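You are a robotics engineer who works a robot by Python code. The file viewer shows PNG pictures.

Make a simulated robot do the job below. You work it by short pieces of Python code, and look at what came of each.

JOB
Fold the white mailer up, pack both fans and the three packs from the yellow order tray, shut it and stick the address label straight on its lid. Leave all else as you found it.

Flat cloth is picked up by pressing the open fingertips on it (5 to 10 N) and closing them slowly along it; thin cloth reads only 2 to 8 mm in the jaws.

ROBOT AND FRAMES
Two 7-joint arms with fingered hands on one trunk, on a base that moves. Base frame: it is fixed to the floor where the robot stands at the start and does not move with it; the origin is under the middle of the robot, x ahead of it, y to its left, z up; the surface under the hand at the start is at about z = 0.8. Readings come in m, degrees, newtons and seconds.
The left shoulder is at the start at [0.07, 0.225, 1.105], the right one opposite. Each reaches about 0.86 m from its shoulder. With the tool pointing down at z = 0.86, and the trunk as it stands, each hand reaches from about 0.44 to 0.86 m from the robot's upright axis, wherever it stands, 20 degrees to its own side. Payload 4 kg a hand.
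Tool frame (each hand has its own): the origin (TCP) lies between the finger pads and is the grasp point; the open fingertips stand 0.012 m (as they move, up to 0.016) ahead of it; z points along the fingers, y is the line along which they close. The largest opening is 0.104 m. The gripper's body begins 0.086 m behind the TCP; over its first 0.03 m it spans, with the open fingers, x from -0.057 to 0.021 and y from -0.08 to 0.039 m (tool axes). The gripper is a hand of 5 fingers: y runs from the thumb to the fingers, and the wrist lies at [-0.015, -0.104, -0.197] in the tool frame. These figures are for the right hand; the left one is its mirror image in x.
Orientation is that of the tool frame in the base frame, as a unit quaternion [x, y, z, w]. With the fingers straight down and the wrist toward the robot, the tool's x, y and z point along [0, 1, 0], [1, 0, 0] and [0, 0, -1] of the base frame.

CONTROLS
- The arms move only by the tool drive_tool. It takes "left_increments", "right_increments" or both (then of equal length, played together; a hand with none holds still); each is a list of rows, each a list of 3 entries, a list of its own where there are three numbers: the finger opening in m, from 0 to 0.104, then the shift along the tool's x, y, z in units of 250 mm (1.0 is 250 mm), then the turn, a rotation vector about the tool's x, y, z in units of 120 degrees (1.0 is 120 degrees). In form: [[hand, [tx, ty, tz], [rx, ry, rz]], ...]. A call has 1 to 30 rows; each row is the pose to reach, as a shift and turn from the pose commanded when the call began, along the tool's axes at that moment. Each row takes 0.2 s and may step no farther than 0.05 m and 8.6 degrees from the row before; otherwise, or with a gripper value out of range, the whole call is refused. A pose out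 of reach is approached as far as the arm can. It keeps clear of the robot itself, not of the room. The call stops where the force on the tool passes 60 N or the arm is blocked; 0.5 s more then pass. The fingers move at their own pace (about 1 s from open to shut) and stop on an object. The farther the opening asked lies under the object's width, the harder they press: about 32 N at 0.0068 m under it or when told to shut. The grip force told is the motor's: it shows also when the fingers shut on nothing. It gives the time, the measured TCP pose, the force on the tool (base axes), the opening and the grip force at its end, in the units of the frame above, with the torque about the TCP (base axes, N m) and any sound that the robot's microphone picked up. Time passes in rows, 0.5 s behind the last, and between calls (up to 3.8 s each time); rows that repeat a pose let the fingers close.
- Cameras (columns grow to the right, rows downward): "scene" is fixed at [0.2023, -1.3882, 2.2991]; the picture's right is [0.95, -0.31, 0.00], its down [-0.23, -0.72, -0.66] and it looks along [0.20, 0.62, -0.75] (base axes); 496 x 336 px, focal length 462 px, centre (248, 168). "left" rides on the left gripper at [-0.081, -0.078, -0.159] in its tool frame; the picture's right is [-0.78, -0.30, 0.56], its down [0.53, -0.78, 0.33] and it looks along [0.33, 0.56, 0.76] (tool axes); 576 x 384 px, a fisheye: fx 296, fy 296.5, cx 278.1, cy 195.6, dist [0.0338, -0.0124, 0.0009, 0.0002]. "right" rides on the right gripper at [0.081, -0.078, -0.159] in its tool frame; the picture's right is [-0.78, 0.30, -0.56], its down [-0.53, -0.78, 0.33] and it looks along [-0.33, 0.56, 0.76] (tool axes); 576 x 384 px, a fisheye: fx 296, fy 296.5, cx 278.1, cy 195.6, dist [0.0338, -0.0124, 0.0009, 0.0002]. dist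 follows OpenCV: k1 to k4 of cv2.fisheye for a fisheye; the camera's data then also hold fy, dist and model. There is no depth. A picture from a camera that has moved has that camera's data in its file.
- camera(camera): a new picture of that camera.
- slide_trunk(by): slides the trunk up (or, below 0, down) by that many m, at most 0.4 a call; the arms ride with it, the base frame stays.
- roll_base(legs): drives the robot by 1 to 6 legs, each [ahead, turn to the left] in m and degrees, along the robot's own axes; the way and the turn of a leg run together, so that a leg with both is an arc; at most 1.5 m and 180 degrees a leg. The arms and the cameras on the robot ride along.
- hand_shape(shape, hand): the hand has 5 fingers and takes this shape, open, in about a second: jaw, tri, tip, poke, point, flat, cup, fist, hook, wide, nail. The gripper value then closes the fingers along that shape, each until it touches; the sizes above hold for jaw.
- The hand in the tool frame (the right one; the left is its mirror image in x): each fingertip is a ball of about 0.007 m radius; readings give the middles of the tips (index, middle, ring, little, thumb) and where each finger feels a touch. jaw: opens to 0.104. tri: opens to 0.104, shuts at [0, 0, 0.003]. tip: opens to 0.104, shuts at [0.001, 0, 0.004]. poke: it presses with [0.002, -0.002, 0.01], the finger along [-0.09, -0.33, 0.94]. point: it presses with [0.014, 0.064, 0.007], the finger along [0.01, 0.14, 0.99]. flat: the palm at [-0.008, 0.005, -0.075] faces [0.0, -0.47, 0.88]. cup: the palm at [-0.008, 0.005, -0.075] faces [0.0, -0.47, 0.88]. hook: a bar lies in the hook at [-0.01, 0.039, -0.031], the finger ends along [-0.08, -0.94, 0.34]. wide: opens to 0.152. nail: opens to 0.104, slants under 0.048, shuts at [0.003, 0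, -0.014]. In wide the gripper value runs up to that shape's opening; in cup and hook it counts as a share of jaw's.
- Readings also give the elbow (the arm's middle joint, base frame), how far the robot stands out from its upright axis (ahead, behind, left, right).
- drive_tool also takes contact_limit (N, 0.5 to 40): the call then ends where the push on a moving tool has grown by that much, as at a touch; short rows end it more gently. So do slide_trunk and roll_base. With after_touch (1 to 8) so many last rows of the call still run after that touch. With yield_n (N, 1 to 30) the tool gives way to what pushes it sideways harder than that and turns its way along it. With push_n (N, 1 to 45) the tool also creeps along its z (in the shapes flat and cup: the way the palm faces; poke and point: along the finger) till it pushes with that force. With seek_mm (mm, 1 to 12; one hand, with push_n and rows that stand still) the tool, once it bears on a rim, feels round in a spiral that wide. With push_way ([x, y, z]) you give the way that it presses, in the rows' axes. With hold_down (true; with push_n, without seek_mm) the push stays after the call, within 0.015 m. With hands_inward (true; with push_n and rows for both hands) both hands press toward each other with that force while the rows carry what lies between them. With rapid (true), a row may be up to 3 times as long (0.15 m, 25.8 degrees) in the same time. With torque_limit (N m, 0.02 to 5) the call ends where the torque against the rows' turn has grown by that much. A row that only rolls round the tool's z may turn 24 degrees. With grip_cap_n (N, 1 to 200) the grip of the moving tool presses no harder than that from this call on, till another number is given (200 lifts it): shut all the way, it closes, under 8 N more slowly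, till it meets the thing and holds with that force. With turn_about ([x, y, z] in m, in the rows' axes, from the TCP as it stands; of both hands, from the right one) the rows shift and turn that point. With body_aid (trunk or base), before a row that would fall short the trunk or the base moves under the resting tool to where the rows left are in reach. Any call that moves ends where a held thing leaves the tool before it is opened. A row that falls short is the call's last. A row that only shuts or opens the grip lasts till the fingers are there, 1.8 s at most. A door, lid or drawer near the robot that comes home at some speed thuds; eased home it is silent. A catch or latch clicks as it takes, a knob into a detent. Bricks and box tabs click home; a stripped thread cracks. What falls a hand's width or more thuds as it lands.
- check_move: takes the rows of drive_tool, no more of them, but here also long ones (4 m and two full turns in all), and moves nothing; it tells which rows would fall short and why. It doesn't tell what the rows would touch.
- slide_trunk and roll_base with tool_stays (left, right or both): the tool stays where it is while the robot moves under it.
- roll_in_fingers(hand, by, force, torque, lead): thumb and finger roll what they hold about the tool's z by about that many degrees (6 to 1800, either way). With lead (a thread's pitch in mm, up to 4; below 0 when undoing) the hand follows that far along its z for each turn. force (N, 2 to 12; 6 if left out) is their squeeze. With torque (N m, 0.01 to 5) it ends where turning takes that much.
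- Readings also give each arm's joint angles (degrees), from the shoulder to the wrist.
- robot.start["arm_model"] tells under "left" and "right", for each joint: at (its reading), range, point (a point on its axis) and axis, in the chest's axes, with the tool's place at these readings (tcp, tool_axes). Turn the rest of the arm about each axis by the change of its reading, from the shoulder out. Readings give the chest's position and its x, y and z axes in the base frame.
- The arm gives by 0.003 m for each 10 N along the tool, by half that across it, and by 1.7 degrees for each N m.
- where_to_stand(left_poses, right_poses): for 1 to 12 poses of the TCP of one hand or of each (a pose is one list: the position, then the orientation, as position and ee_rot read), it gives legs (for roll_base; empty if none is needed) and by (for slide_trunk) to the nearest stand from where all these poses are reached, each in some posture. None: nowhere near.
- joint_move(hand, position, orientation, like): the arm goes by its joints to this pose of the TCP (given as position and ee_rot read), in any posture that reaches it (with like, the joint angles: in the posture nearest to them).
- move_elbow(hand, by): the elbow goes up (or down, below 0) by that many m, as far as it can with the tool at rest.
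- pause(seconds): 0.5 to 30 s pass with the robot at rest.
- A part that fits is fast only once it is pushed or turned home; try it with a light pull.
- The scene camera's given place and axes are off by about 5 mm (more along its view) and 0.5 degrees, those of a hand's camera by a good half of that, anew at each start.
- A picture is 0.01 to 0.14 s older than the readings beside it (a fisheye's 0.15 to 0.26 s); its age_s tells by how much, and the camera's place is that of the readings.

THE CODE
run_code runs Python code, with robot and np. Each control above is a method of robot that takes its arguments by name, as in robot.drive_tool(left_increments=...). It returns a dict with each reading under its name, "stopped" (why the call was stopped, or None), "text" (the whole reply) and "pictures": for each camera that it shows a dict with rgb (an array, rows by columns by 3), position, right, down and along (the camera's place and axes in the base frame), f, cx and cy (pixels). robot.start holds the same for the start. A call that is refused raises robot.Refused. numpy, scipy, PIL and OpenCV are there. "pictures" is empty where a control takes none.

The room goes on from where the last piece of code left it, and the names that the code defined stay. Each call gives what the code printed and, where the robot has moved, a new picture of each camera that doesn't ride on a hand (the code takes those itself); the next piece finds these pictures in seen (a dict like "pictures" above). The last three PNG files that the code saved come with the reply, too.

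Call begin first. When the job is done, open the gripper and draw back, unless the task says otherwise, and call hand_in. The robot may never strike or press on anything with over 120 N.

Request:
begin()

```text
The code runs in /workdir/runs/start0.
time_s: 0.0
left_position: [0.5349, 0.2037, 1.0705]
left_ee_rot: [0.707, 0.708, 0.0, 0.0]
left_force: [0.3, 0.2, -0.2]
left_moment: [0.0, -0.01, 0.0]
left_width: 0.1033
left_finger_force: 0.0
left_shape: jaw
left_fingertips: [[-0.0062, 0.0588, 0.0026], [0.0112, 0.0592, 0.0039], [0.0282, 0.0605, 0.001], [0.0435, 0.0572, -0.0188], [-0.0004, -0.0593, 0.0009]]
left_joint angles: [73.4, 36.8, -35.4, 111.2, 54.5, -115.2, 45.8]
left_elbow: [0.3367, 0.4129, 1.0411]
right_position: [0.5505, -0.1414, 1.057]
right_ee_rot: [0.707, 0.707, 0.001, 0.0]
right_force: [-0.1, 1.0, 0.7]
right_moment: [0.01, -0.02, -0.01]
right_width: 0.1038
right_finger_force: 0.1
right_shape: jaw
right_fingertips: [[0.0062, 0.0577, 0.0027], [-0.0105, 0.0588, 0.0037], [-0.0277, 0.0594, 0.0004], [-0.043, 0.0572, -0.018], [0.0002, -0.0585, 0.0025]]
right_joint angles: [74.9, 27.8, -41.1, 107.9, 48.9, -115.2, 50.3]
right_elbow: [0.3633, -0.3688, 1.0429]
trunk travel left (down, up): [-0.6, 0.34]
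robot x, y, heading: [0.0023, 0.0012, -0.0]
stands out: [0.625, 0.27, 0.492, 0.444]
chest position: [0.0001, -0.0003, 1.1046]
chest axes: [[1.0, 0.0, -0.0002], [0.0, 1.0, 0.0], [0.0002, 0.0, 1.0]]
at 0 s; pictures: scene
```

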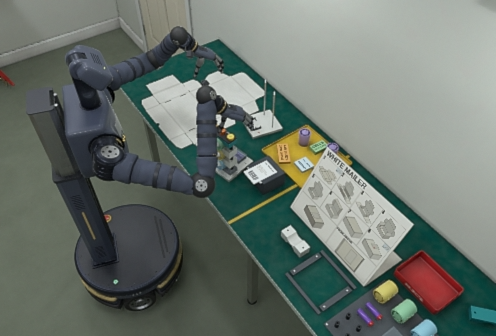

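```python
from PIL import Image
import cv2, json, os
print(robot.start.keys())
print(robot.start['arm_model'])
def save(img,name,scale=1):
    im=Image.fromarray(img)
    if scale!=1: im=im.resize((int(im.width*scale),int(im.height*scale)),Image.LANCZOS)
    im.save(name)
s=robot.start['pictures']['scene']
save(s['rgb'],'scene.png',3)
L=robot.camera(camera='left'); R=robot.camera(camera='right')
print(L['text'])
print({k:v for k,v in L['pictures']['left'].items() if k!='rgb'})
save(L['pictures']['left']['rgb'],'l.png',2); save(R['pictures']['right']['rgb'],'r.png',2)
```

```text
dict_keys(['stopped', 'text', 'time_s', 'left_position', 'left_ee_rot', 'left_force', 'left_moment', 'left_width', 'left_finger_force', 'left_shape', 'left_fingertips', 'left_joint angles', 'left_elbow', 'right_position', 'right_ee_rot', 'right_force', 'right_moment', 'right_width', 'right_finger_force', 'right_shape', 'right_fingertips', 'right_joint angles', 'right_elbow', 'trunk travel left (down, up)', 'robot x, y, heading', 'stands out', 'chest position', 'chest axes', 'pictures', 'arm_model'])
{'left': {'at': [73.45, 36.76, -35.38, 111.25, 54.46, -115.17, 45.83], 'range': [[-66.0, 170.0], [-23.0, 147.0], [-147.0, 147.0], [2.0, 144.0], [-164.0, 164.0], [-115.0, 115.0], [-172.0, 172.0]], 'point': [[0.0698, 0.155, 0.0001], [0.0698, 0.225, 0.0001], [0.1458, 0.2842, -0.0225], [0.3345, 0.4132, -0.0615], [0.3775, 0.3565, 0.0105], [0.4297, 0.2197, 0.1621], [0.4628, 0.2197, 0.1182]], 'axis': [[0.0, -1.0, 0.0], [0.2847, 0.0, 0.9586], [-0.768, -0.5984, 0.2281], [0.3029, -0.6532, -0.694], [-0.2476, 0.6492, -0.7192], [-0.5728, -0.6967, -0.4318], [-0.602, -0.0001, 0.7985]], 'slides': [False, False, False, False, False, False, False], 'tcp': [0.5342, 0.2047, -0.0351], 'tool_axes': [[0.0, 1.0, 0.0001], [1.0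, 0.0, 0.0002], [0.0002, 0.0001, -1.0]]}, 'right': {'at': [74.93, 27.84, -41.06, 107.9, 48.85, -115.17, 50.29], 'range': [[-66.0, 170.0], [-23.0, 147.0], [-147.0, 147.0], [2.0, 144.0], [-164.0, 164.0], [-115.0, 115.0], [-172.0, 172.0]], 'point': [[0.0698, -0.155, 0.0001], [0.0698, -0.225, 0.0001], [0.1543, -0.2713, -0.0227], [0.3614, -0.3675, -0.0628], [0.4011, -0.3038, 0.0051], [0.4445, -0.157, 0.15], [0.4776, -0.157, 0.1061]], 'axis': [[0.0, -1.0, 0.0], [-0.2597, 0.0, -0.9657], [0.8539, -0.467, -0.2297], [-0.1694, -0.6667, 0.7258], [0.2057, 0.6963, 0.6877], [0.6143, -0.6389, 0.4631], [0.602, 0.0, -0.7985]], 'slides': [False, False, False, False, False, False, False], 'tcp': [0.549, -0.142, -0.0472], 'tool_axes': [[0.0, 1.0, 0.0], [1.0, 0.0, 0.0002], [0.0002, 0.0, -1.0]]}}
taken
{'position': array([0.457 , 0.1249, 1.2288]), 'right': array([-0.2964, -0.7759, -0.5569]), 'down': array([-0.7771,  0.5349, -0.3317]), 'along': array([ 0.5553,  0.3345, -0.7615]), 'f': 296.0, 'cx': 278.1, 'cy': 195.6, 'fy': 296.5, 'dist': array([ 0.0338, -0.0124,  0.0009,  0.0002]), 'model': 'fisheye', 'age_s': 0.194}
at 0 s; pictures: scene.png, l.png, r.png
```

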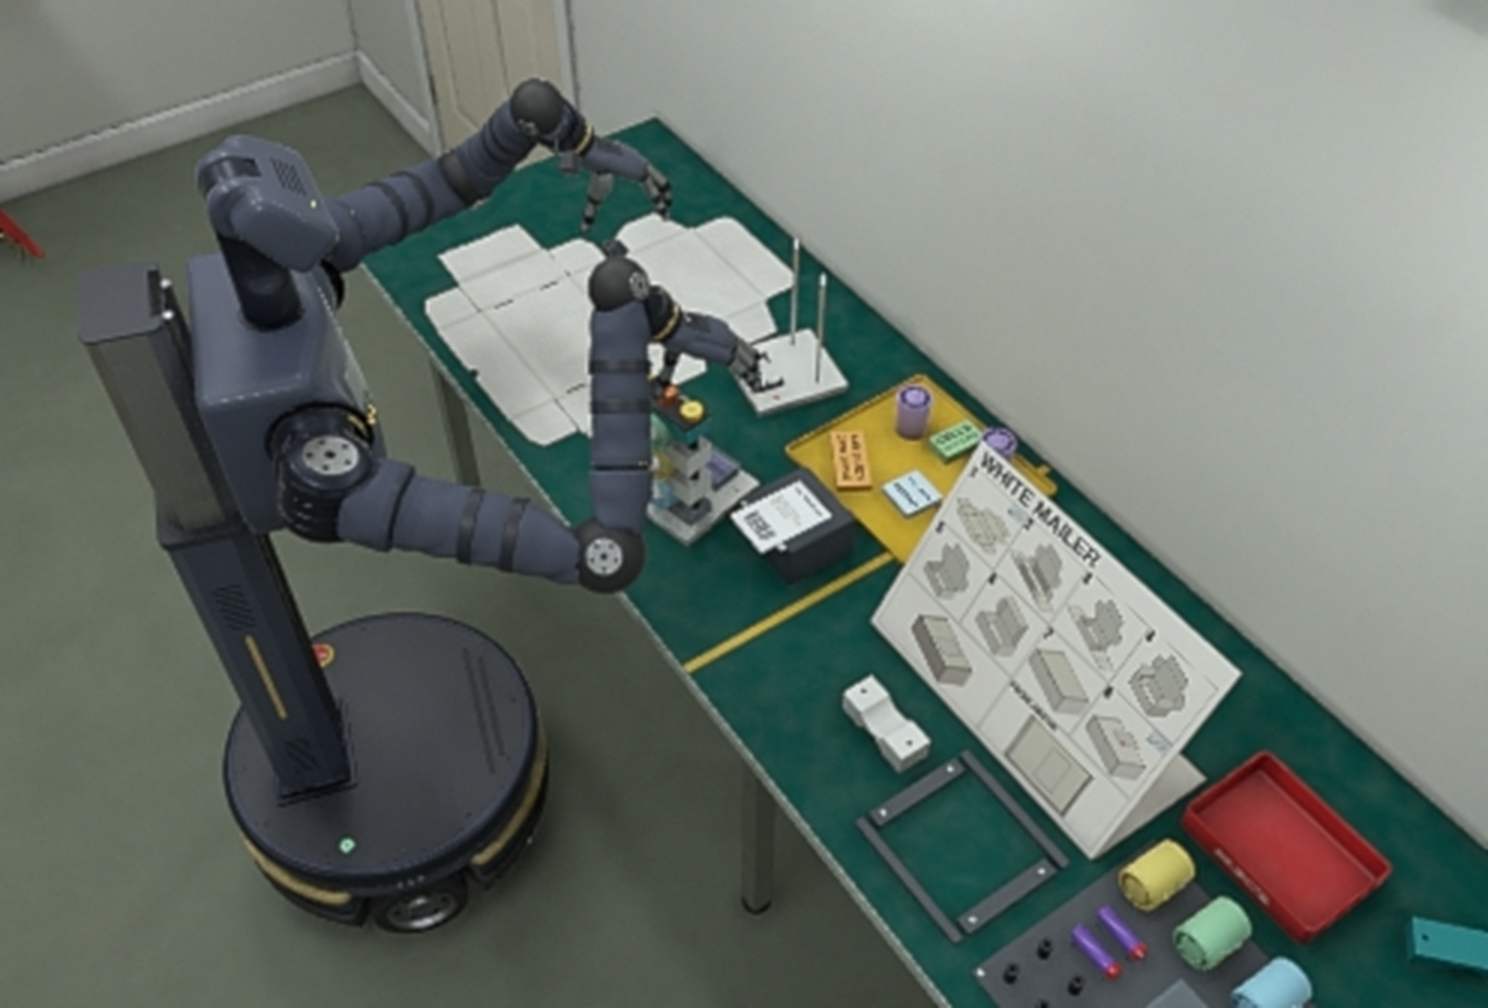

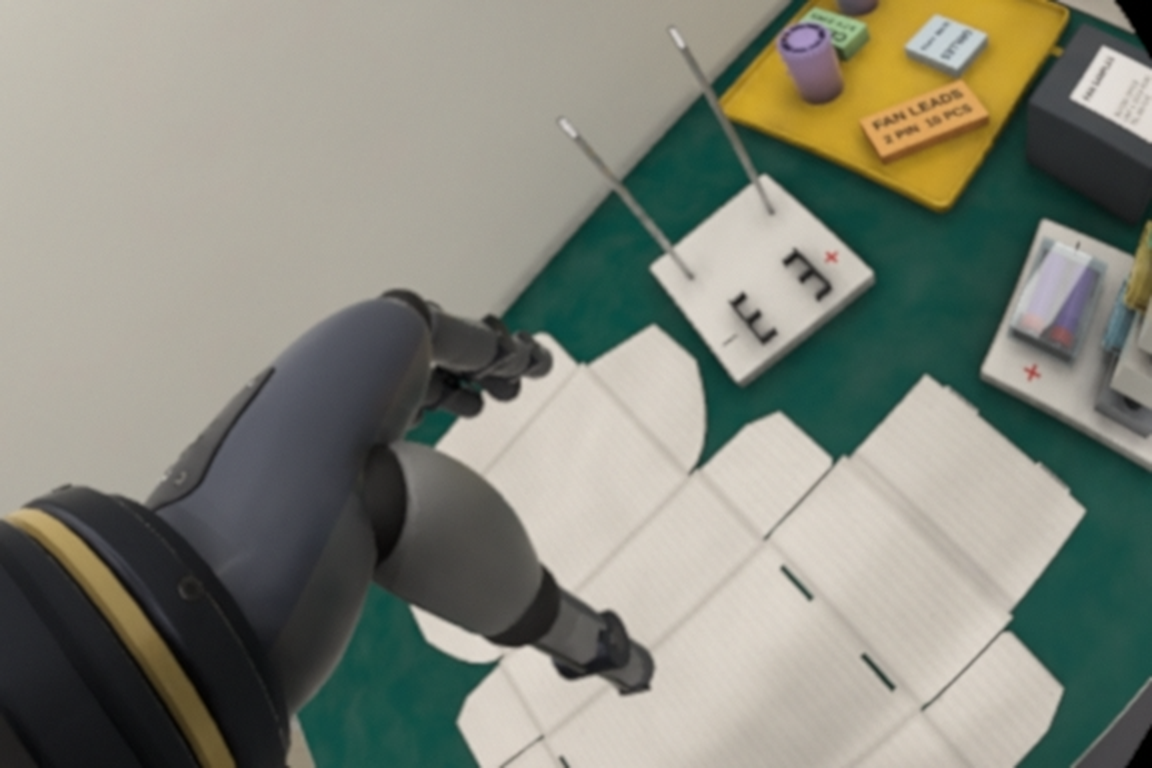

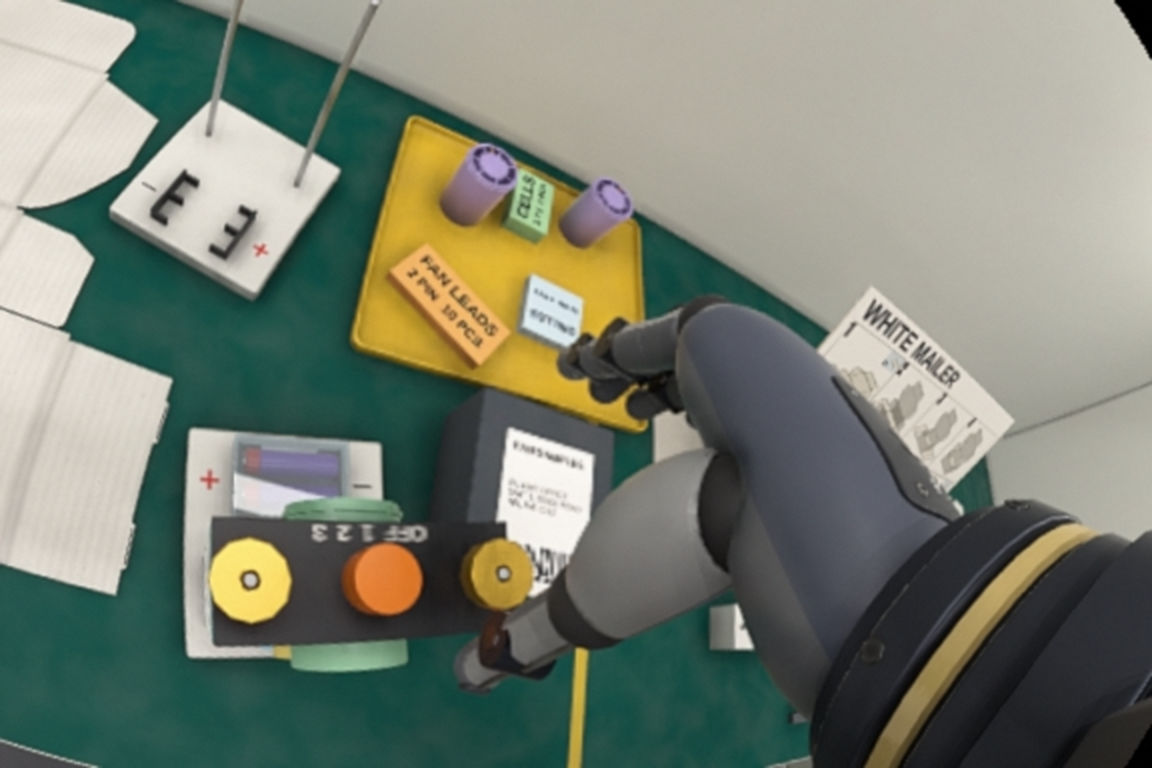

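```python
from scipy.spatial.transform import Rotation as Rot, Slerp
import pickle, time
np.set_printoptions(precision=4,suppress=True,linewidth=160)
ST=dict(robot.start)
def upd(r):
    for k,v in r.items():
        if k not in('pictures',): ST[k]=v
    return r
def pose(h): return np.array(ST[h+'_position'],float), Rot.from_quat(ST[h+'_ee_rot'])
def ray(c,u,v):
    if c.get('model')=='fisheye':
        K=np.array([[c['f'],0,c['cx']],[0,c['fy'],c['cy']],[0,0,1.]])
        xd=(u-c['cx'])/c['f']; yd=(v-c['cy'])/c['fy']; rd=np.hypot(xd,yd); th=rd; k=c['dist']
        for i in range(20):
            th=rd/(1+k[0]*th**2+k[1]*th**4+k[2]*th**6+k[3]*th**8)
        s=np.sin(th)/max(rd,1e-9)
        d=xd*s*np.array(c['right'])+yd*s*np.array(c['down'])+np.cos(th)*np.array(c['along'])
    else:
        d=(u-c['cx'])/c['f']*np.array(c['right'])+(v-c['cy'])/c['f']*np.array(c['down'])+np.array(c['along'])
    return np.array(c['position']),d/np.linalg.norm(d)
def onz(c,u,v,z=0.8,s=1):
    o,d=ray(c,(u+.5)/s-.5,(v+.5)/s-.5); return o+d*(z-o[2])/d[2]
def proj(c,P):
    P=np.atleast_2d(P)-np.array(c['position'])
    x=P@np.array(c['right']); y=P@np.array(c['down']); z=P@np.array(c['along'])
    if c.get('model')=='fisheye':
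        r=np.hypot(x,y); th=np.arctan2(r,z); k=c['dist']
        td=th*(1+k[0]*th**2+k[1]*th**4+k[2]*th**6+k[3]*th**8)
        return np.stack([c['cx']+c['f']*td*x/np.maximum(r,1e-9),c['cy']+c['fy']*td*y/np.maximum(r,1e-9)],1)
    return np.stack([c['cx']+c['f']*x/z,c['cy']+c['f']*y/z],1)
def tri(obs):
    A=np.zeros((3,3));b=np.zeros(3);rs=[]
    for c,u,v,s in obs:
        o,d=ray(c,(u+.5)/s-.5,(v+.5)/s-.5);M=np.eye(3)-np.outer(d,d);A+=M;b+=M@o;rs.append((o,M))
    p=np.linalg.solve(A,b); return p,[round(float(np.linalg.norm(M@(p-o))),4) for o,M in rs]
def ortho(c,x0,x1,y0,y1,z=0.8,res=0.0007,name=None,grid=0.05):
    xs=np.arange(x1,x0,-res); ys=np.arange(y1,y0,-res)
    X,Y=np.meshgrid(xs,ys,indexing='ij')
    uv=proj(c,np.stack([X.ravel(),Y.ravel(),np.full(X.size,z)],1)).astype(np.float32)
    im=cv2.remap(c['rgb'],uv[:,0].reshape(X.shape),uv[:,1].reshape(X.shape),cv2.INTER_CUBIC)
    im=np.ascontiguousarray(im)
    if grid:
        ov=im.copy()
        for x in np.arange(np.ceil(x0/grid)*grid,x1,grid):
            r=int(round((x1-x)/res)); cv2.line(ov,(0,r),(im.shape[1],r),(255,0,0),1); cv2.putText(im,'%.2f'%x,(2,r-2),0,0.4,(255,60,60),1);cv2.putText(ov,'%.2f'%x,(2,r-2),0,0.4,(255,60,60),1)
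        for y in np.arange(np.ceil(y0/grid)*grid,y1,grid):
            q=int(round((y1-y)/res)); cv2.line(ov,(q,0),(q,im.shape[0]),(255,0,0),1); cv2.putText(im,'%.2f'%y,(q+2,12),0,0.4,(255,60,60),1);cv2.putText(ov,'%.2f'%y,(q+2,12),0,0.4,(255,60,60),1)
        im=cv2.addWeighted(im,0.75,ov,0.25,0)
    if name: save(im,name)
    return im
def cam(h,name=None,scale=2):
    c=robot.camera(camera=h)['pictures'][h]
    if name: save(c['rgb'],name,scale)
    return c
cL0=L['pictures']['left']; cR0=R['pictures']['right']; cS0=s
ortho(cL0,0.25,1.0,-0.45,0.6,name='o1.png',res=0.001)
ortho(cS0,0.25,1.0,-1.0,0.7,name='o2.png',res=0.0013)
for p in [(875,625),(1097,858),(655,118),(360,265),(690,668)]:
    print(p,onz(cS0,*p,s=3))
print(tri([(cL0,675,30,2),(cS0,823,273,3),(cR0,375,3,2)]))
print(tri([(cL0,562,120,2),(cS0,797,238,3)]))
print(tri([(cR0,872,288,2),(cS0,982,441,3)]))
print(tri([(cR0,1014,420,2),(cS0,1240,672,3)]))
print(tri([(cR0,383,578,2),(cS0,668,396,3)]))
print(tri([(cR0,172,378,2),(cL0,926,375,2),(cS0,706,370,3)]))
```

```text
(875, 625) [ 0.7007 -0.4014  0.8   ]
(1097, 858) [ 0.8262 -0.7958  0.8   ]
(655, 118) [0.7346 0.8316 0.8   ]
(360, 265) [0.1449 0.5639 0.8   ]
(690, 668) [ 0.4463 -0.3923  0.8   ]
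(array([0.7826, 0.0532, 1.0162]), [0.005, 0.0053, 0.0099])
(array([0.7751, 0.1462, 1.0204]), [0.0022, 0.0022])
(array([ 0.8419, -0.3516,  1.06  ]), [0.0002, 0.0002])
(array([ 0.9645, -0.7502,  1.0594]), [0.0005, 0.0005])
(array([ 0.5068, -0.1128,  1.0162]), [0.0024, 0.0024])
(array([0.583 , 0.0381, 0.8776]), [0.0249, 0.0187, 0.0247])
at 0 s; pictures: o1.png, o2.png
```

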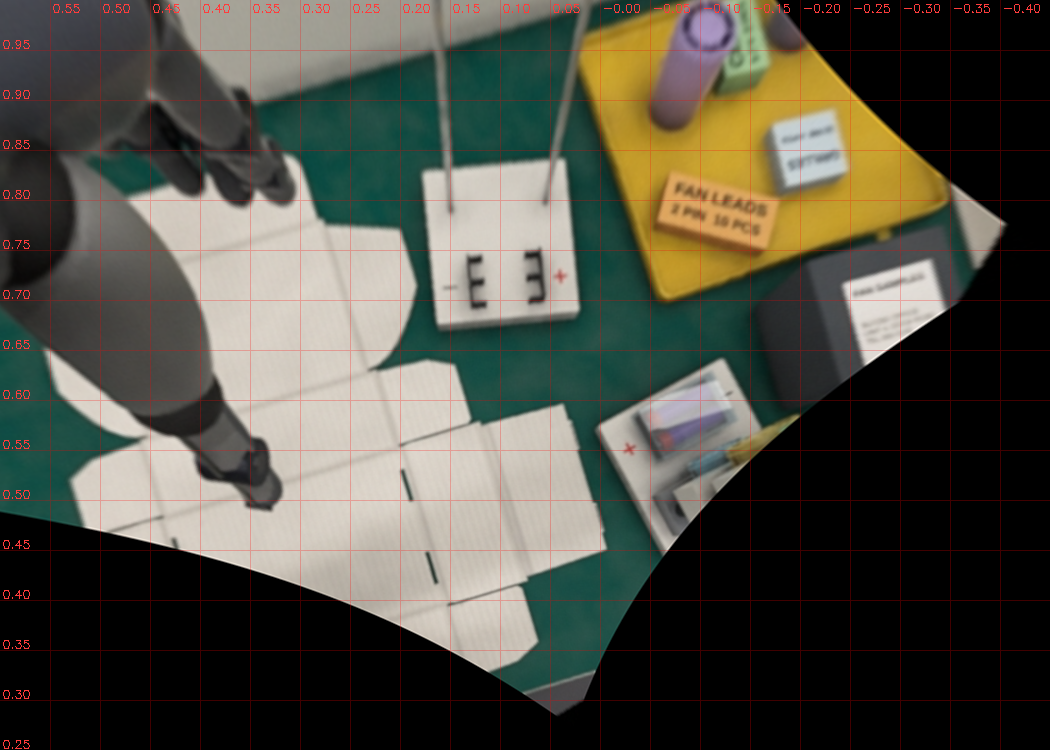

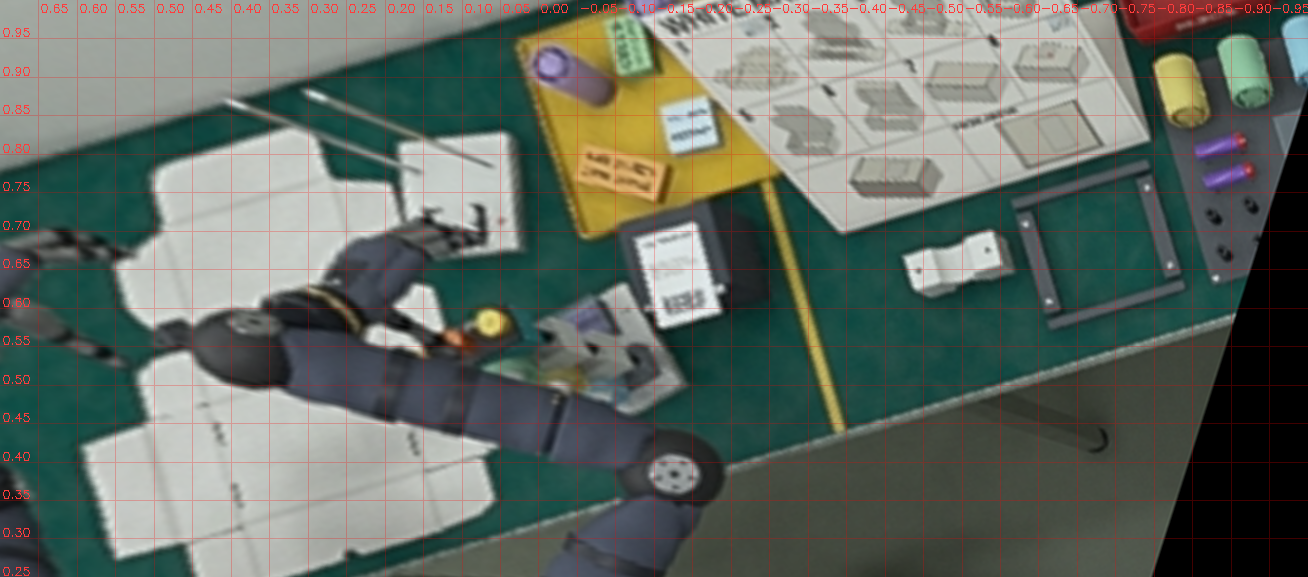

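```python
CMD={h:pose(h) for h in('left','right')}
WID={'left':0.104,'right':0.104}
def sync(h=None):
    for k in ([h] if h else ['left','right']): CMD[k]=pose(k)
def brief(r,hs=('left','right')):
    out='t=%.1f stopped=%s'%(r['time_s'],r['stopped'])
    for h in hs:
        out+='\n  %s p=%s F=%s M=%s w=%.4f g=%.1f'%(h,np.array(r[h+'_position']),r[h+'_force'],r[h+'_moment'],r[h+'_width'],r[h+'_finger_force'])
    known=('time_s','left_','right_','trunk travel','robot x','stands out','chest ')
    for l in r['text'].split('\n'):
        if not l.startswith(known) or 'touch' in l: out+='\n  > '+l
    print(out)
def interp(p0,R0,w0,wps,sp=0.04,sr=7.5):
    out=[]
    for wp in wps:
        p,Rr,w=wp[:3]
        p=p0 if p is None else np.array(p,float); Rr=R0 if Rr is None else Rr; w=w0 if w is None else w
        rv=(R0.inv()*Rr).as_rotvec()
        n=max(1,int(np.ceil(np.linalg.norm(p-p0)/sp-1e-6)),int(np.ceil(np.degrees(np.linalg.norm(rv))/sr-1e-6)))
        if len(wp)>3: n=max(n,wp[3])
        for i in range(1,n+1):
            out.append((p0+(p-p0)*i/n,R0*Rot.from_rotvec(rv*i/n),w))
        p0,R0,w0=p,Rr,w
    return out
def torows(h,traj):
    p0,R0=CMD[h]
    return [[float(w),(R0.inv().apply(p-p0)/0.25).tolist(),((R0.inv()*Rr).as_rotvec()/np.radians(120)).tolist()] for p,Rr,w in traj]
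def play(tr,quiet=False,**kw):
    n=max(len(t) for t in tr.values())
    for h in tr: tr[h]=tr[h]+[tr[h][-1]]*(n-len(tr[h]))
    for i in range(0,n,30):
        args={h+'_increments':torows(h,tr[h][i:i+30]) for h in tr}
        r=upd(robot.drive_tool(**args,**kw))
        bad=r['stopped'] is not None
        for h in tr:
            p,Rr,w=tr[h][i:i+30][-1]; WID[h]=w
            pm,Rm=pose(h); ep=np.linalg.norm(pm-p); er=np.degrees((Rm.inv()*Rr).magnitude())
            if r['stopped'] is not None or 'push_n' in kw or 'yield_n' in kw or 'fell short' in r['text'] or 'out of reach' in r['text']: sync(h)
            else: CMD[h]=(p,Rr)
            if ep>0.004 or er>2: print('  dev',h,pm-p,'%.1f deg'%er)
        if bad: break
    if not quiet or bad: brief(r,tuple(tr))
    return r
def go(h,p=None,R=None,w=None,sp=0.04,sr=7.5,n=1,quiet=False,**kw):
    return play({h:interp(*CMD[h],WID[h],[(p,R,w,n)],sp,sr)},quiet,**kw)
def path(h,wps,sp=0.04,sr=7.5,quiet=False,**kw):
    return play({h:interp(*CMD[h],WID[h],wps,sp,sr)},quiet,**kw)
def chk(h,wps):
    tr=interp(*CMD[h],WID[h],wps,10,170)
    r=robot.check_move(**{h+'_increments':torows(h,tr)}); print(r['text']); return r
def trunk(by,**kw):
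    r=upd(robot.slide_trunk(by=by,**kw)); sync(); brief(r); return r
def roll(legs,**kw):
    r=upd(robot.roll_base(legs=legs,**kw)); sync(); brief(r); print(ST['robot x, y, heading']); return r
def shape(h,s):
    r=upd(robot.hand_shape(shape=s,hand=h)); WID[h]=0.104; print(h,s,r[h+'_fingertips'],r[h+'_width']); return r
def jm(h,p,Rr,like=None):
    kw={} if like is None else {'like':list(map(float,like))}
    r=upd(robot.joint_move(hand=h,position=list(map(float,p)),orientation=Rr.as_quat().tolist(),**kw)); sync(h); brief(r,(h,)); print(ST[h+'_joint angles']); return r
CAMT={}
for h,c in (('left',cL0),('right',cR0)):
    p,Rr=pose(h)
    CAMT[h]=(Rr.inv().apply(c['position']-p),Rr.inv()*Rot.from_matrix(np.stack([c['right'],c['down'],c['along']],1)))
def campose(h,cp,along,down):
    a=np.array(along,float);a/=np.linalg.norm(a);d=np.array(down,float);d-=a*(d@a);d/=np.linalg.norm(d)
    Rc=Rot.from_matrix(np.stack([np.cross(d,a),d,a],1)); Rt=Rc*CAMT[h][1].inv()
    return np.array(cp)-Rt.apply(CAMT[h][0]),Rt
trunk(0.12)
p,Rr=campose('right',[0.575,-0.66,1.12],[0.83,0.10,-0.62],[0,0,-1])
print(p,Rr.as_matrix())
chk('right',[(p,Rr,None)])
```

```text
t=2.0 stopped=None
  left p=[0.5348 0.2054 1.1895] F=[0.3, -0.3, -0.4] M=[0.01, 0.0, 0.01] w=0.1033 g=0.0
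  right p=[ 0.5507 -0.1413  1.1771] F=[0.5, -0.1, 0.3] M=[-0.01, 0.03, -0.06] w=0.1038 g=0.0
[ 0.7084 -0.6416  0.9789] [[-0.0434  0.9373  0.3459]
 [ 0.7757 -0.1866  0.6029]
 [ 0.6297  0.2945 -0.7189]]
right hand would fall short: row 1 (row 1: the arm is stretched; short by 0.087 m and 7.0 degrees; no clear posture reaches the last pose from here; it does with the base 0.2 m ahead and 0.0 to the left and the trunk moved by -0.15; with body_aid the robot looks for a place from which the rows are in reach)
right fingertips at the last pose, as now bent (base frame): [[0.762, -0.647, 0.999], [0.764, -0.66, 0.987], [0.763, -0.675, 0.98], [0.755, -0.698, 0.983], [0.652, -0.63, 0.961]]
at 2 s; pictures: scene
```

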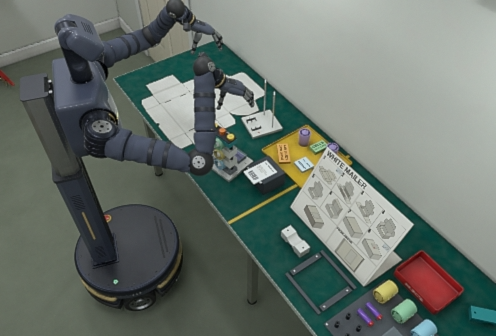

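```python
p,Rr=campose('right',[0.56,-0.54,1.14],[0.6,-0.25,-0.72],[-0.9,-0.2,-1])
print(p,Rr.as_matrix())
r=chk('right',[([0.55,-0.35,1.17],None,None),(p,Rr,None)])
```

```text
[ 0.6532 -0.5907  0.9763] [[ 0.2743  0.9261  0.259 ]
 [ 0.8867 -0.3478  0.3047]
 [ 0.3723  0.146  -0.9166]]
every row is in reach
right fingertips at the last pose, as now bent (base frame): [[0.708, -0.606, 0.985], [0.704, -0.621, 0.978], [0.698, -0.637, 0.976], [0.687, -0.655, 0.987], [0.597, -0.571, 0.967]]
at 2 s; pictures: scene
```

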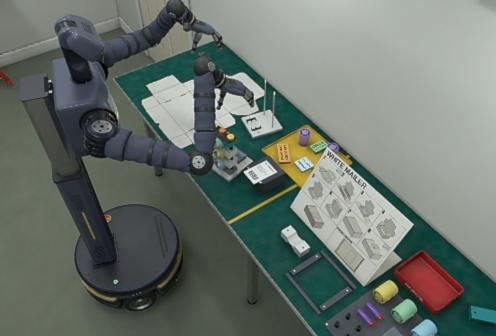

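```python
path('right',[([0.55,-0.40,1.17],None,None),(p,Rr,None)])
print(ST['right_joint angles'],ST['right_elbow'])
cB1=cam('right','r.png')
```

```text
t=5.6 stopped=None
  right p=[ 0.6509 -0.5927  0.9778] F=[-0.8, -0.3, -0.6] M=[-0.02, 0.03, -0.01] w=0.1036 g=0.0
  > right joints allow a turn about the tool's z of: [90.0, -30.0]
[51.5, 60.7, -35.5, 50.1, 87.0, -47.7, -2.1] [0.2151, -0.506, 1.1313]
at 6 s; pictures: scene, r.png
```

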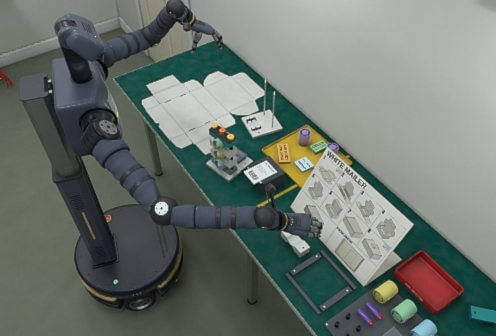

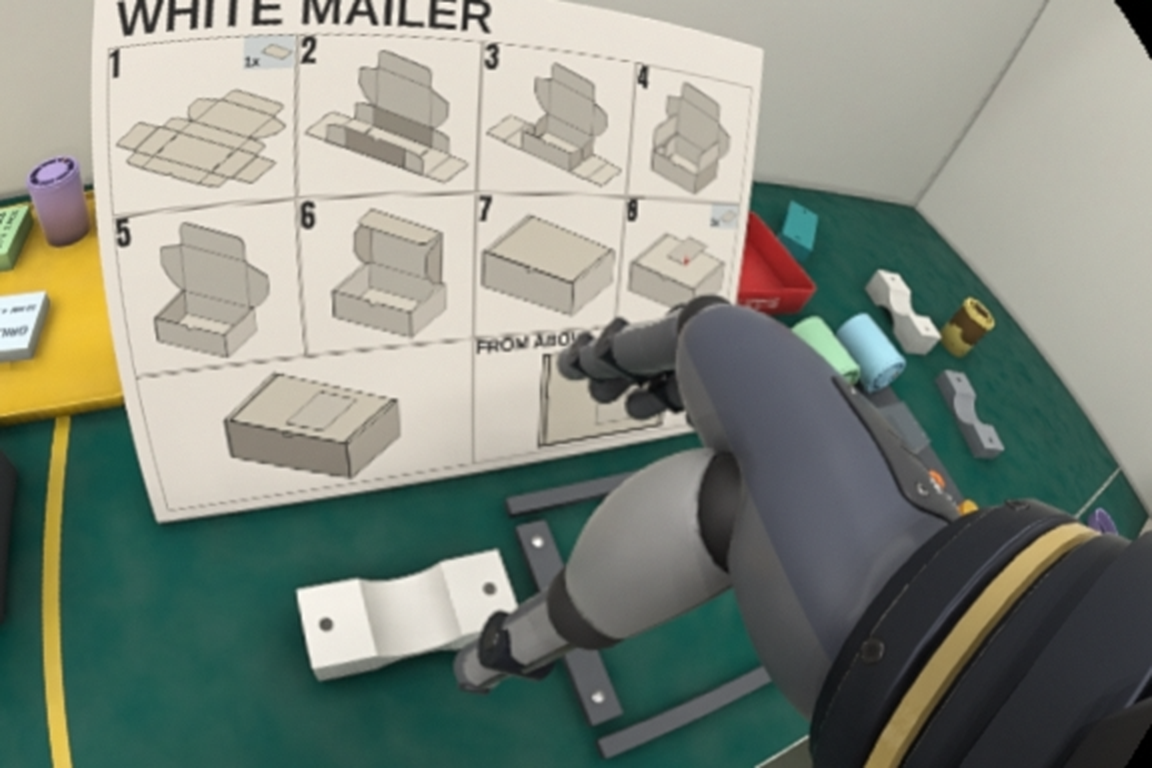

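```python
def plane_view(c,o,ex,ey,w,h,res=0.0003,name=None):
    a=np.arange(0,w,res);b=np.arange(0,h,res);A,B=np.meshgrid(a,b)
    P=o+A.reshape(-1,1)*ex+B.reshape(-1,1)*ey
    uv=proj(c,P).astype(np.float32)
    im=cv2.remap(c['rgb'],uv[:,0].reshape(A.shape),uv[:,1].reshape(A.shape),cv2.INTER_LANCZOS4)
    if name: save(im,name)
    return im
TL=np.array([0.8419,-0.3516,1.06]);TR=np.array([0.9645,-0.7502,1.06]);BL=np.array([0.7007,-0.4014,0.8])
ex=(TR-TL)/np.linalg.norm(TR-TL);ey=(BL-TL);ey-=ex*(ey@ex);ey/=np.linalg.norm(ey)
plane_view(cB1,TL,ex,ey,0.42,0.3,name='b1.png')
p,Rr=campose('right',[0.60,-0.60,1.12],[0.52,-0.42,-0.72],[-0.9,-0.2,-1])
print(p); r=chk('right',[(p,Rr,None)])
```

```text
[ 0.6751 -0.6814  0.9594]
right hand would fall short: row 1 (row 1: the arm is stretched; short by 0.016 m and 2.0 degrees; no clear posture reaches the last pose from here; it does with the base 0.1 m ahead and 0.0 to the left; it does with the tool turned by [-13.0, -26.0, -8.0] degrees about the base axes; with body_aid the robot looks for a place from which the rows are in reach)
right fingertips at the last pose, as now bent (base frame): [[0.727, -0.704, 0.968], [0.721, -0.719, 0.963], [0.712, -0.735, 0.962], [0.7, -0.75, 0.976], [0.622, -0.654, 0.95]]
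at 6 s; pictures: scene, b1.png
```

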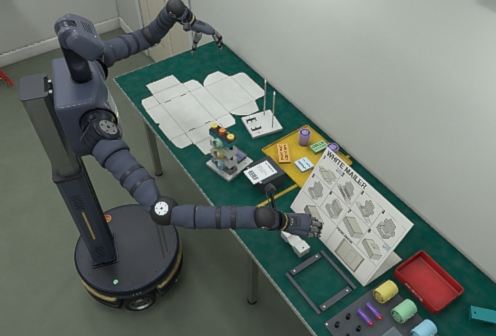

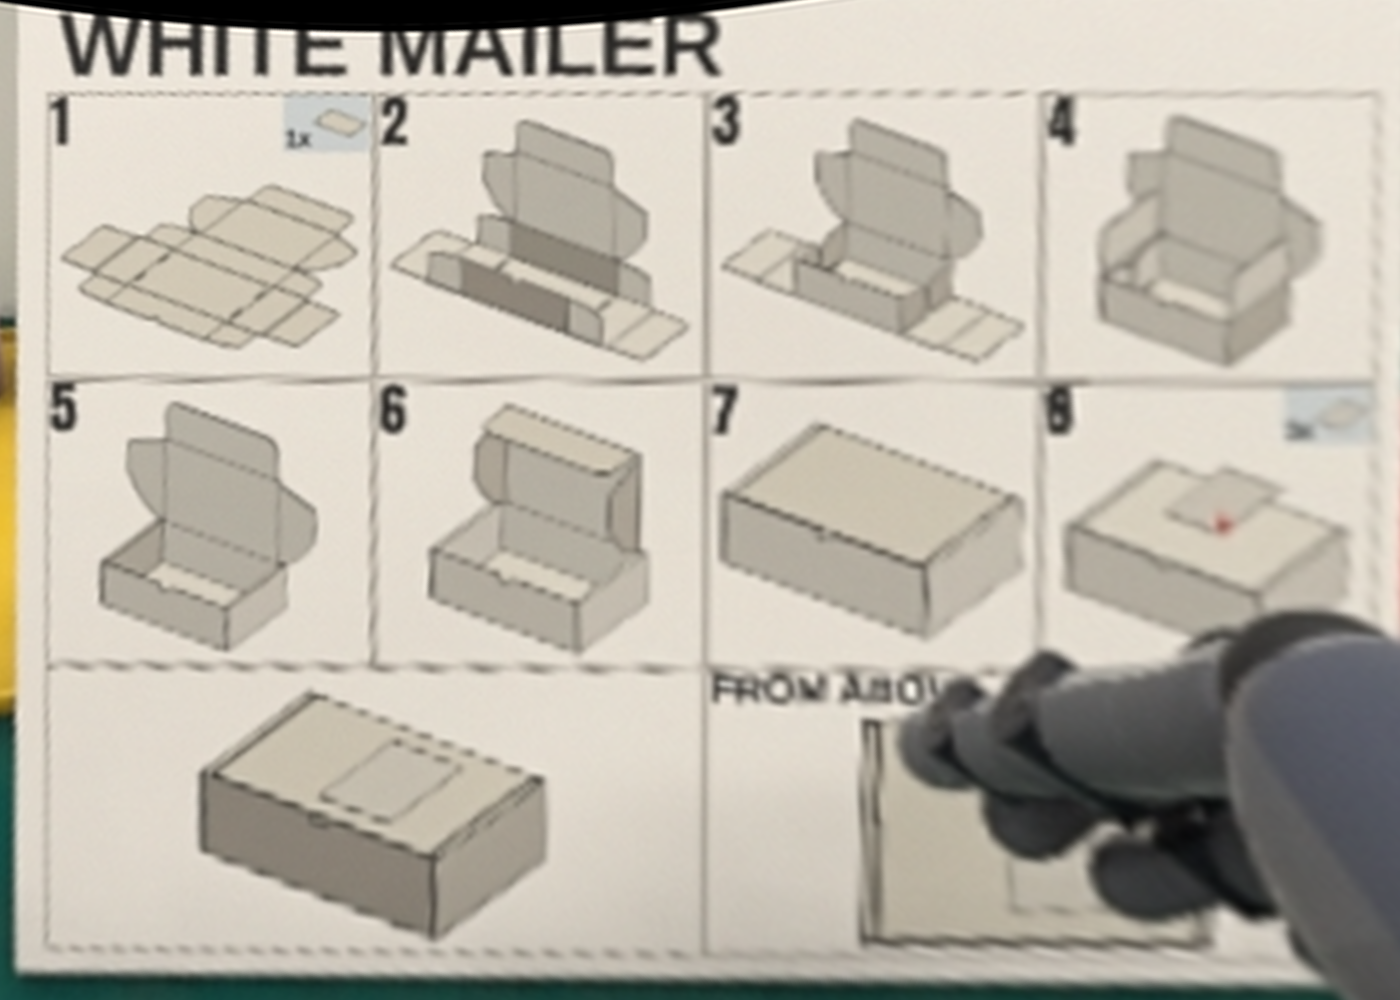

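```python
p,Rr=campose('right',[0.575,-0.60,1.10],[0.42,-0.42,-0.8],[-0.9,-0.2,-1])
print(p); r=chk('right',[(p,Rr,None)])
if 'every row' in r['text']:
    go('right',p,Rr)
    cB2=cam('right','r.png'); plane_view(cB2,TL,ex,ey,0.42,0.3,name='b2.png')
```

```text
[ 0.6273 -0.6785  0.9293]
every row is in reach
right fingertips at the last pose, as now bent (base frame): [[0.679, -0.704, 0.931], [0.671, -0.718, 0.926], [0.662, -0.733, 0.926], [0.65, -0.748, 0.94], [0.575, -0.649, 0.927]]
t=6.9 stopped=None
  right p=[ 0.626  -0.6797  0.9308] F=[0.0, -0.2, 0.2] M=[0.0, 0.01, 0.0] w=0.1036 g=0.1
  > right joints allow a turn about the tool's z of: [50.0, 0.0]
at 7 s; pictures: scene, r.png, b2.png
```

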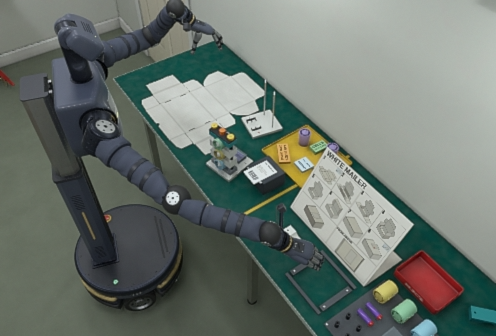

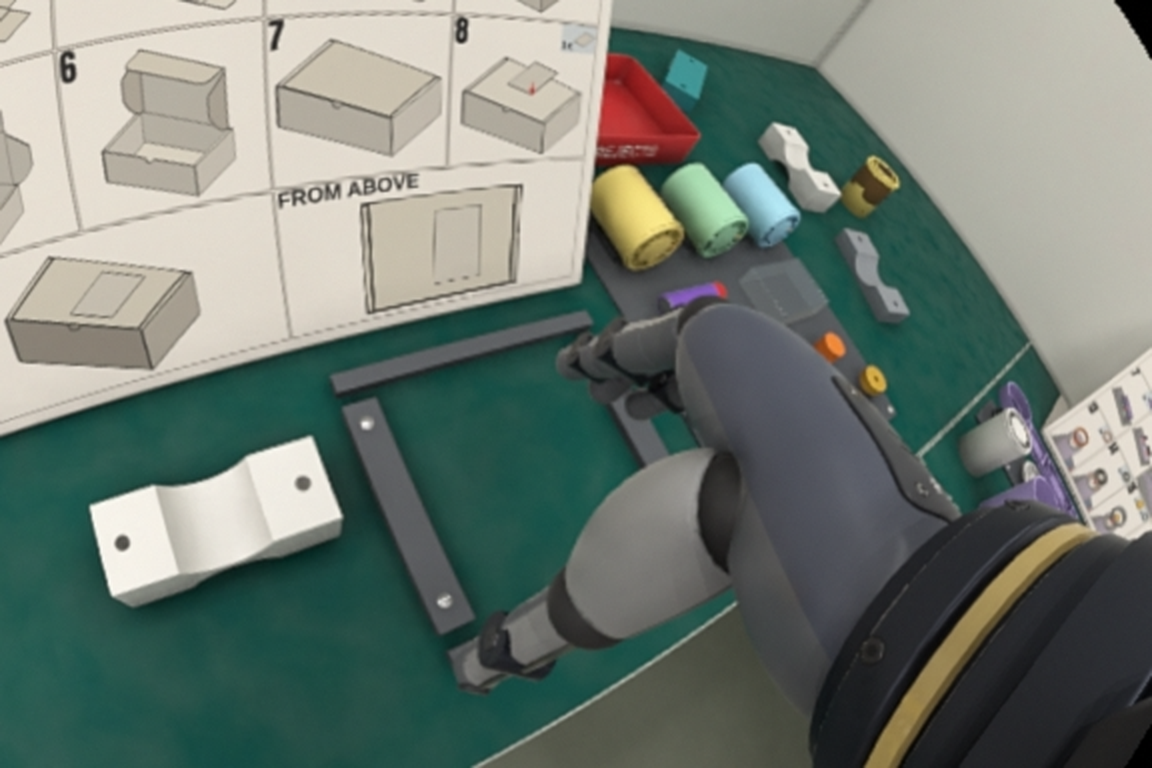

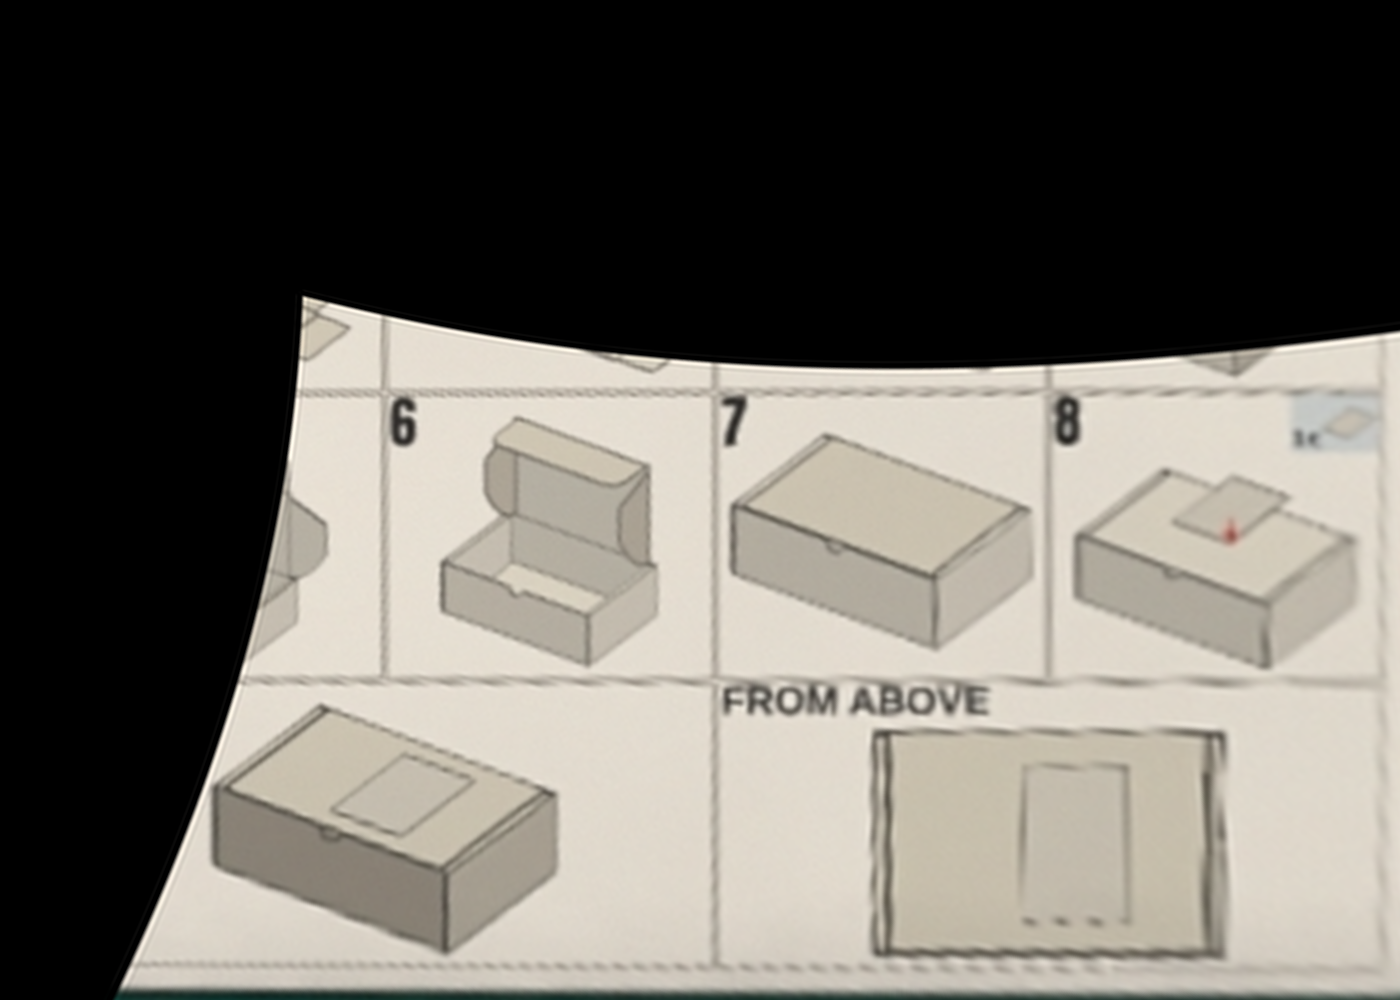

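```python
RD=Rot.from_matrix(np.array([[0,1,0],[1,0,0],[0,0,-1.]]).T)
path('right',[([0.58,-0.55,1.1],None,None),([0.55,-0.35,1.17],RD,None)])
for cp,al,dn in [([0.40,0.25,1.25],[0.1,0.35,-1],[-1,-0.3,0]),([0.55,0.33,1.25],[0.1,0.35,-1],[-1,-0.3,0])]:
    p,Rr=campose('left',cp,al,dn); print(p,Rr.as_matrix()); chk('left',[(p,Rr,None)])
```

```text
t=9.8 stopped=None
  right p=[ 0.5467 -0.351   1.1701] F=[-0.3, -0.1, 0.1] M=[0.02, -0.01, 0.02] w=0.1036 g=0.0
  > right joints allow a turn about the tool's z of: [140.0, -110.0]
[0.3863 0.3011 1.0641] [[-0.6946  0.7134 -0.0928]
 [ 0.6963  0.6342 -0.3361]
 [-0.1809 -0.2981 -0.9373]]
every row is in reach
left fingertips at the last pose, as now bent (base frame): [[0.431, 0.332, 1.045], [0.42, 0.344, 1.041], [0.409, 0.358, 1.041], [0.399, 0.373, 1.057], [0.344, 0.263, 1.08]]
[0.5363 0.3811 1.0641] [[-0.6946  0.7134 -0.0928]
 [ 0.6963  0.6342 -0.3361]
 [-0.1809 -0.2981 -0.9373]]
every row is in reach
left fingertips at the last pose, as now bent (base frame): [[0.581, 0.412, 1.045], [0.57, 0.424, 1.041], [0.559, 0.438, 1.041], [0.549, 0.453, 1.057], [0.494, 0.342, 1.08]]
at 10 s; pictures: scene
```

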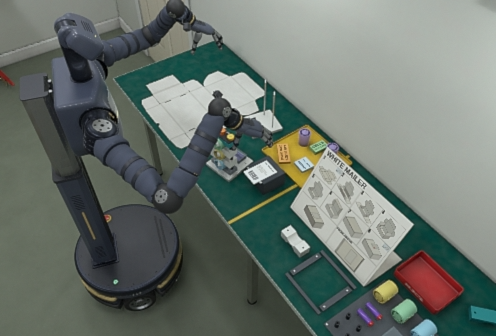

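```python
class Fr:
    def __init__(s,o,deg): s.o=np.array(o,float); s.deg=deg; s.R=Rot.from_euler('z',deg,degrees=True)
    def w(s,p): return s.o+s.R.apply(np.array(p,float))
    def l(s,p): return s.R.inv().apply(np.array(p,float)-s.o)
    def c(s,c):
        d=dict(c); d['position']=s.l(c['position'])
        for k in('right','down','along'): d[k]=s.R.inv().apply(np.array(c[k],float))
        return d
T=Fr([0,0,0],17.4)
SV=[]
for i,cp in enumerate([[0.40,0.25,1.22],[0.55,0.33,1.22],[0.50,0.50,1.22],[0.33,0.44,1.22]]):
    p,Rr=campose('left',cp,[0.1,0.3,-1],[-1,-0.3,0])
    go('left',p,Rr,n=2,quiet=True); robot.pause(seconds=0.5)
    SV.append(cam('left'))
save(np.vstack([np.hstack([SV[0]['rgb'],SV[1]['rgb']]),np.hstack([SV[2]['rgb'],SV[3]['rgb']])]),'l.png',1.4)
ortho(T.c(SV[3]),0.26,0.96,-0.25,0.55,name='o1.png',res=0.0007)
ortho(T.c(SV[2]),0.26,0.96,-0.25,0.55,name='o2.png',res=0.0007)
```

```text
at 18 s; pictures: scene, l.png, o1.png, o2.png
```

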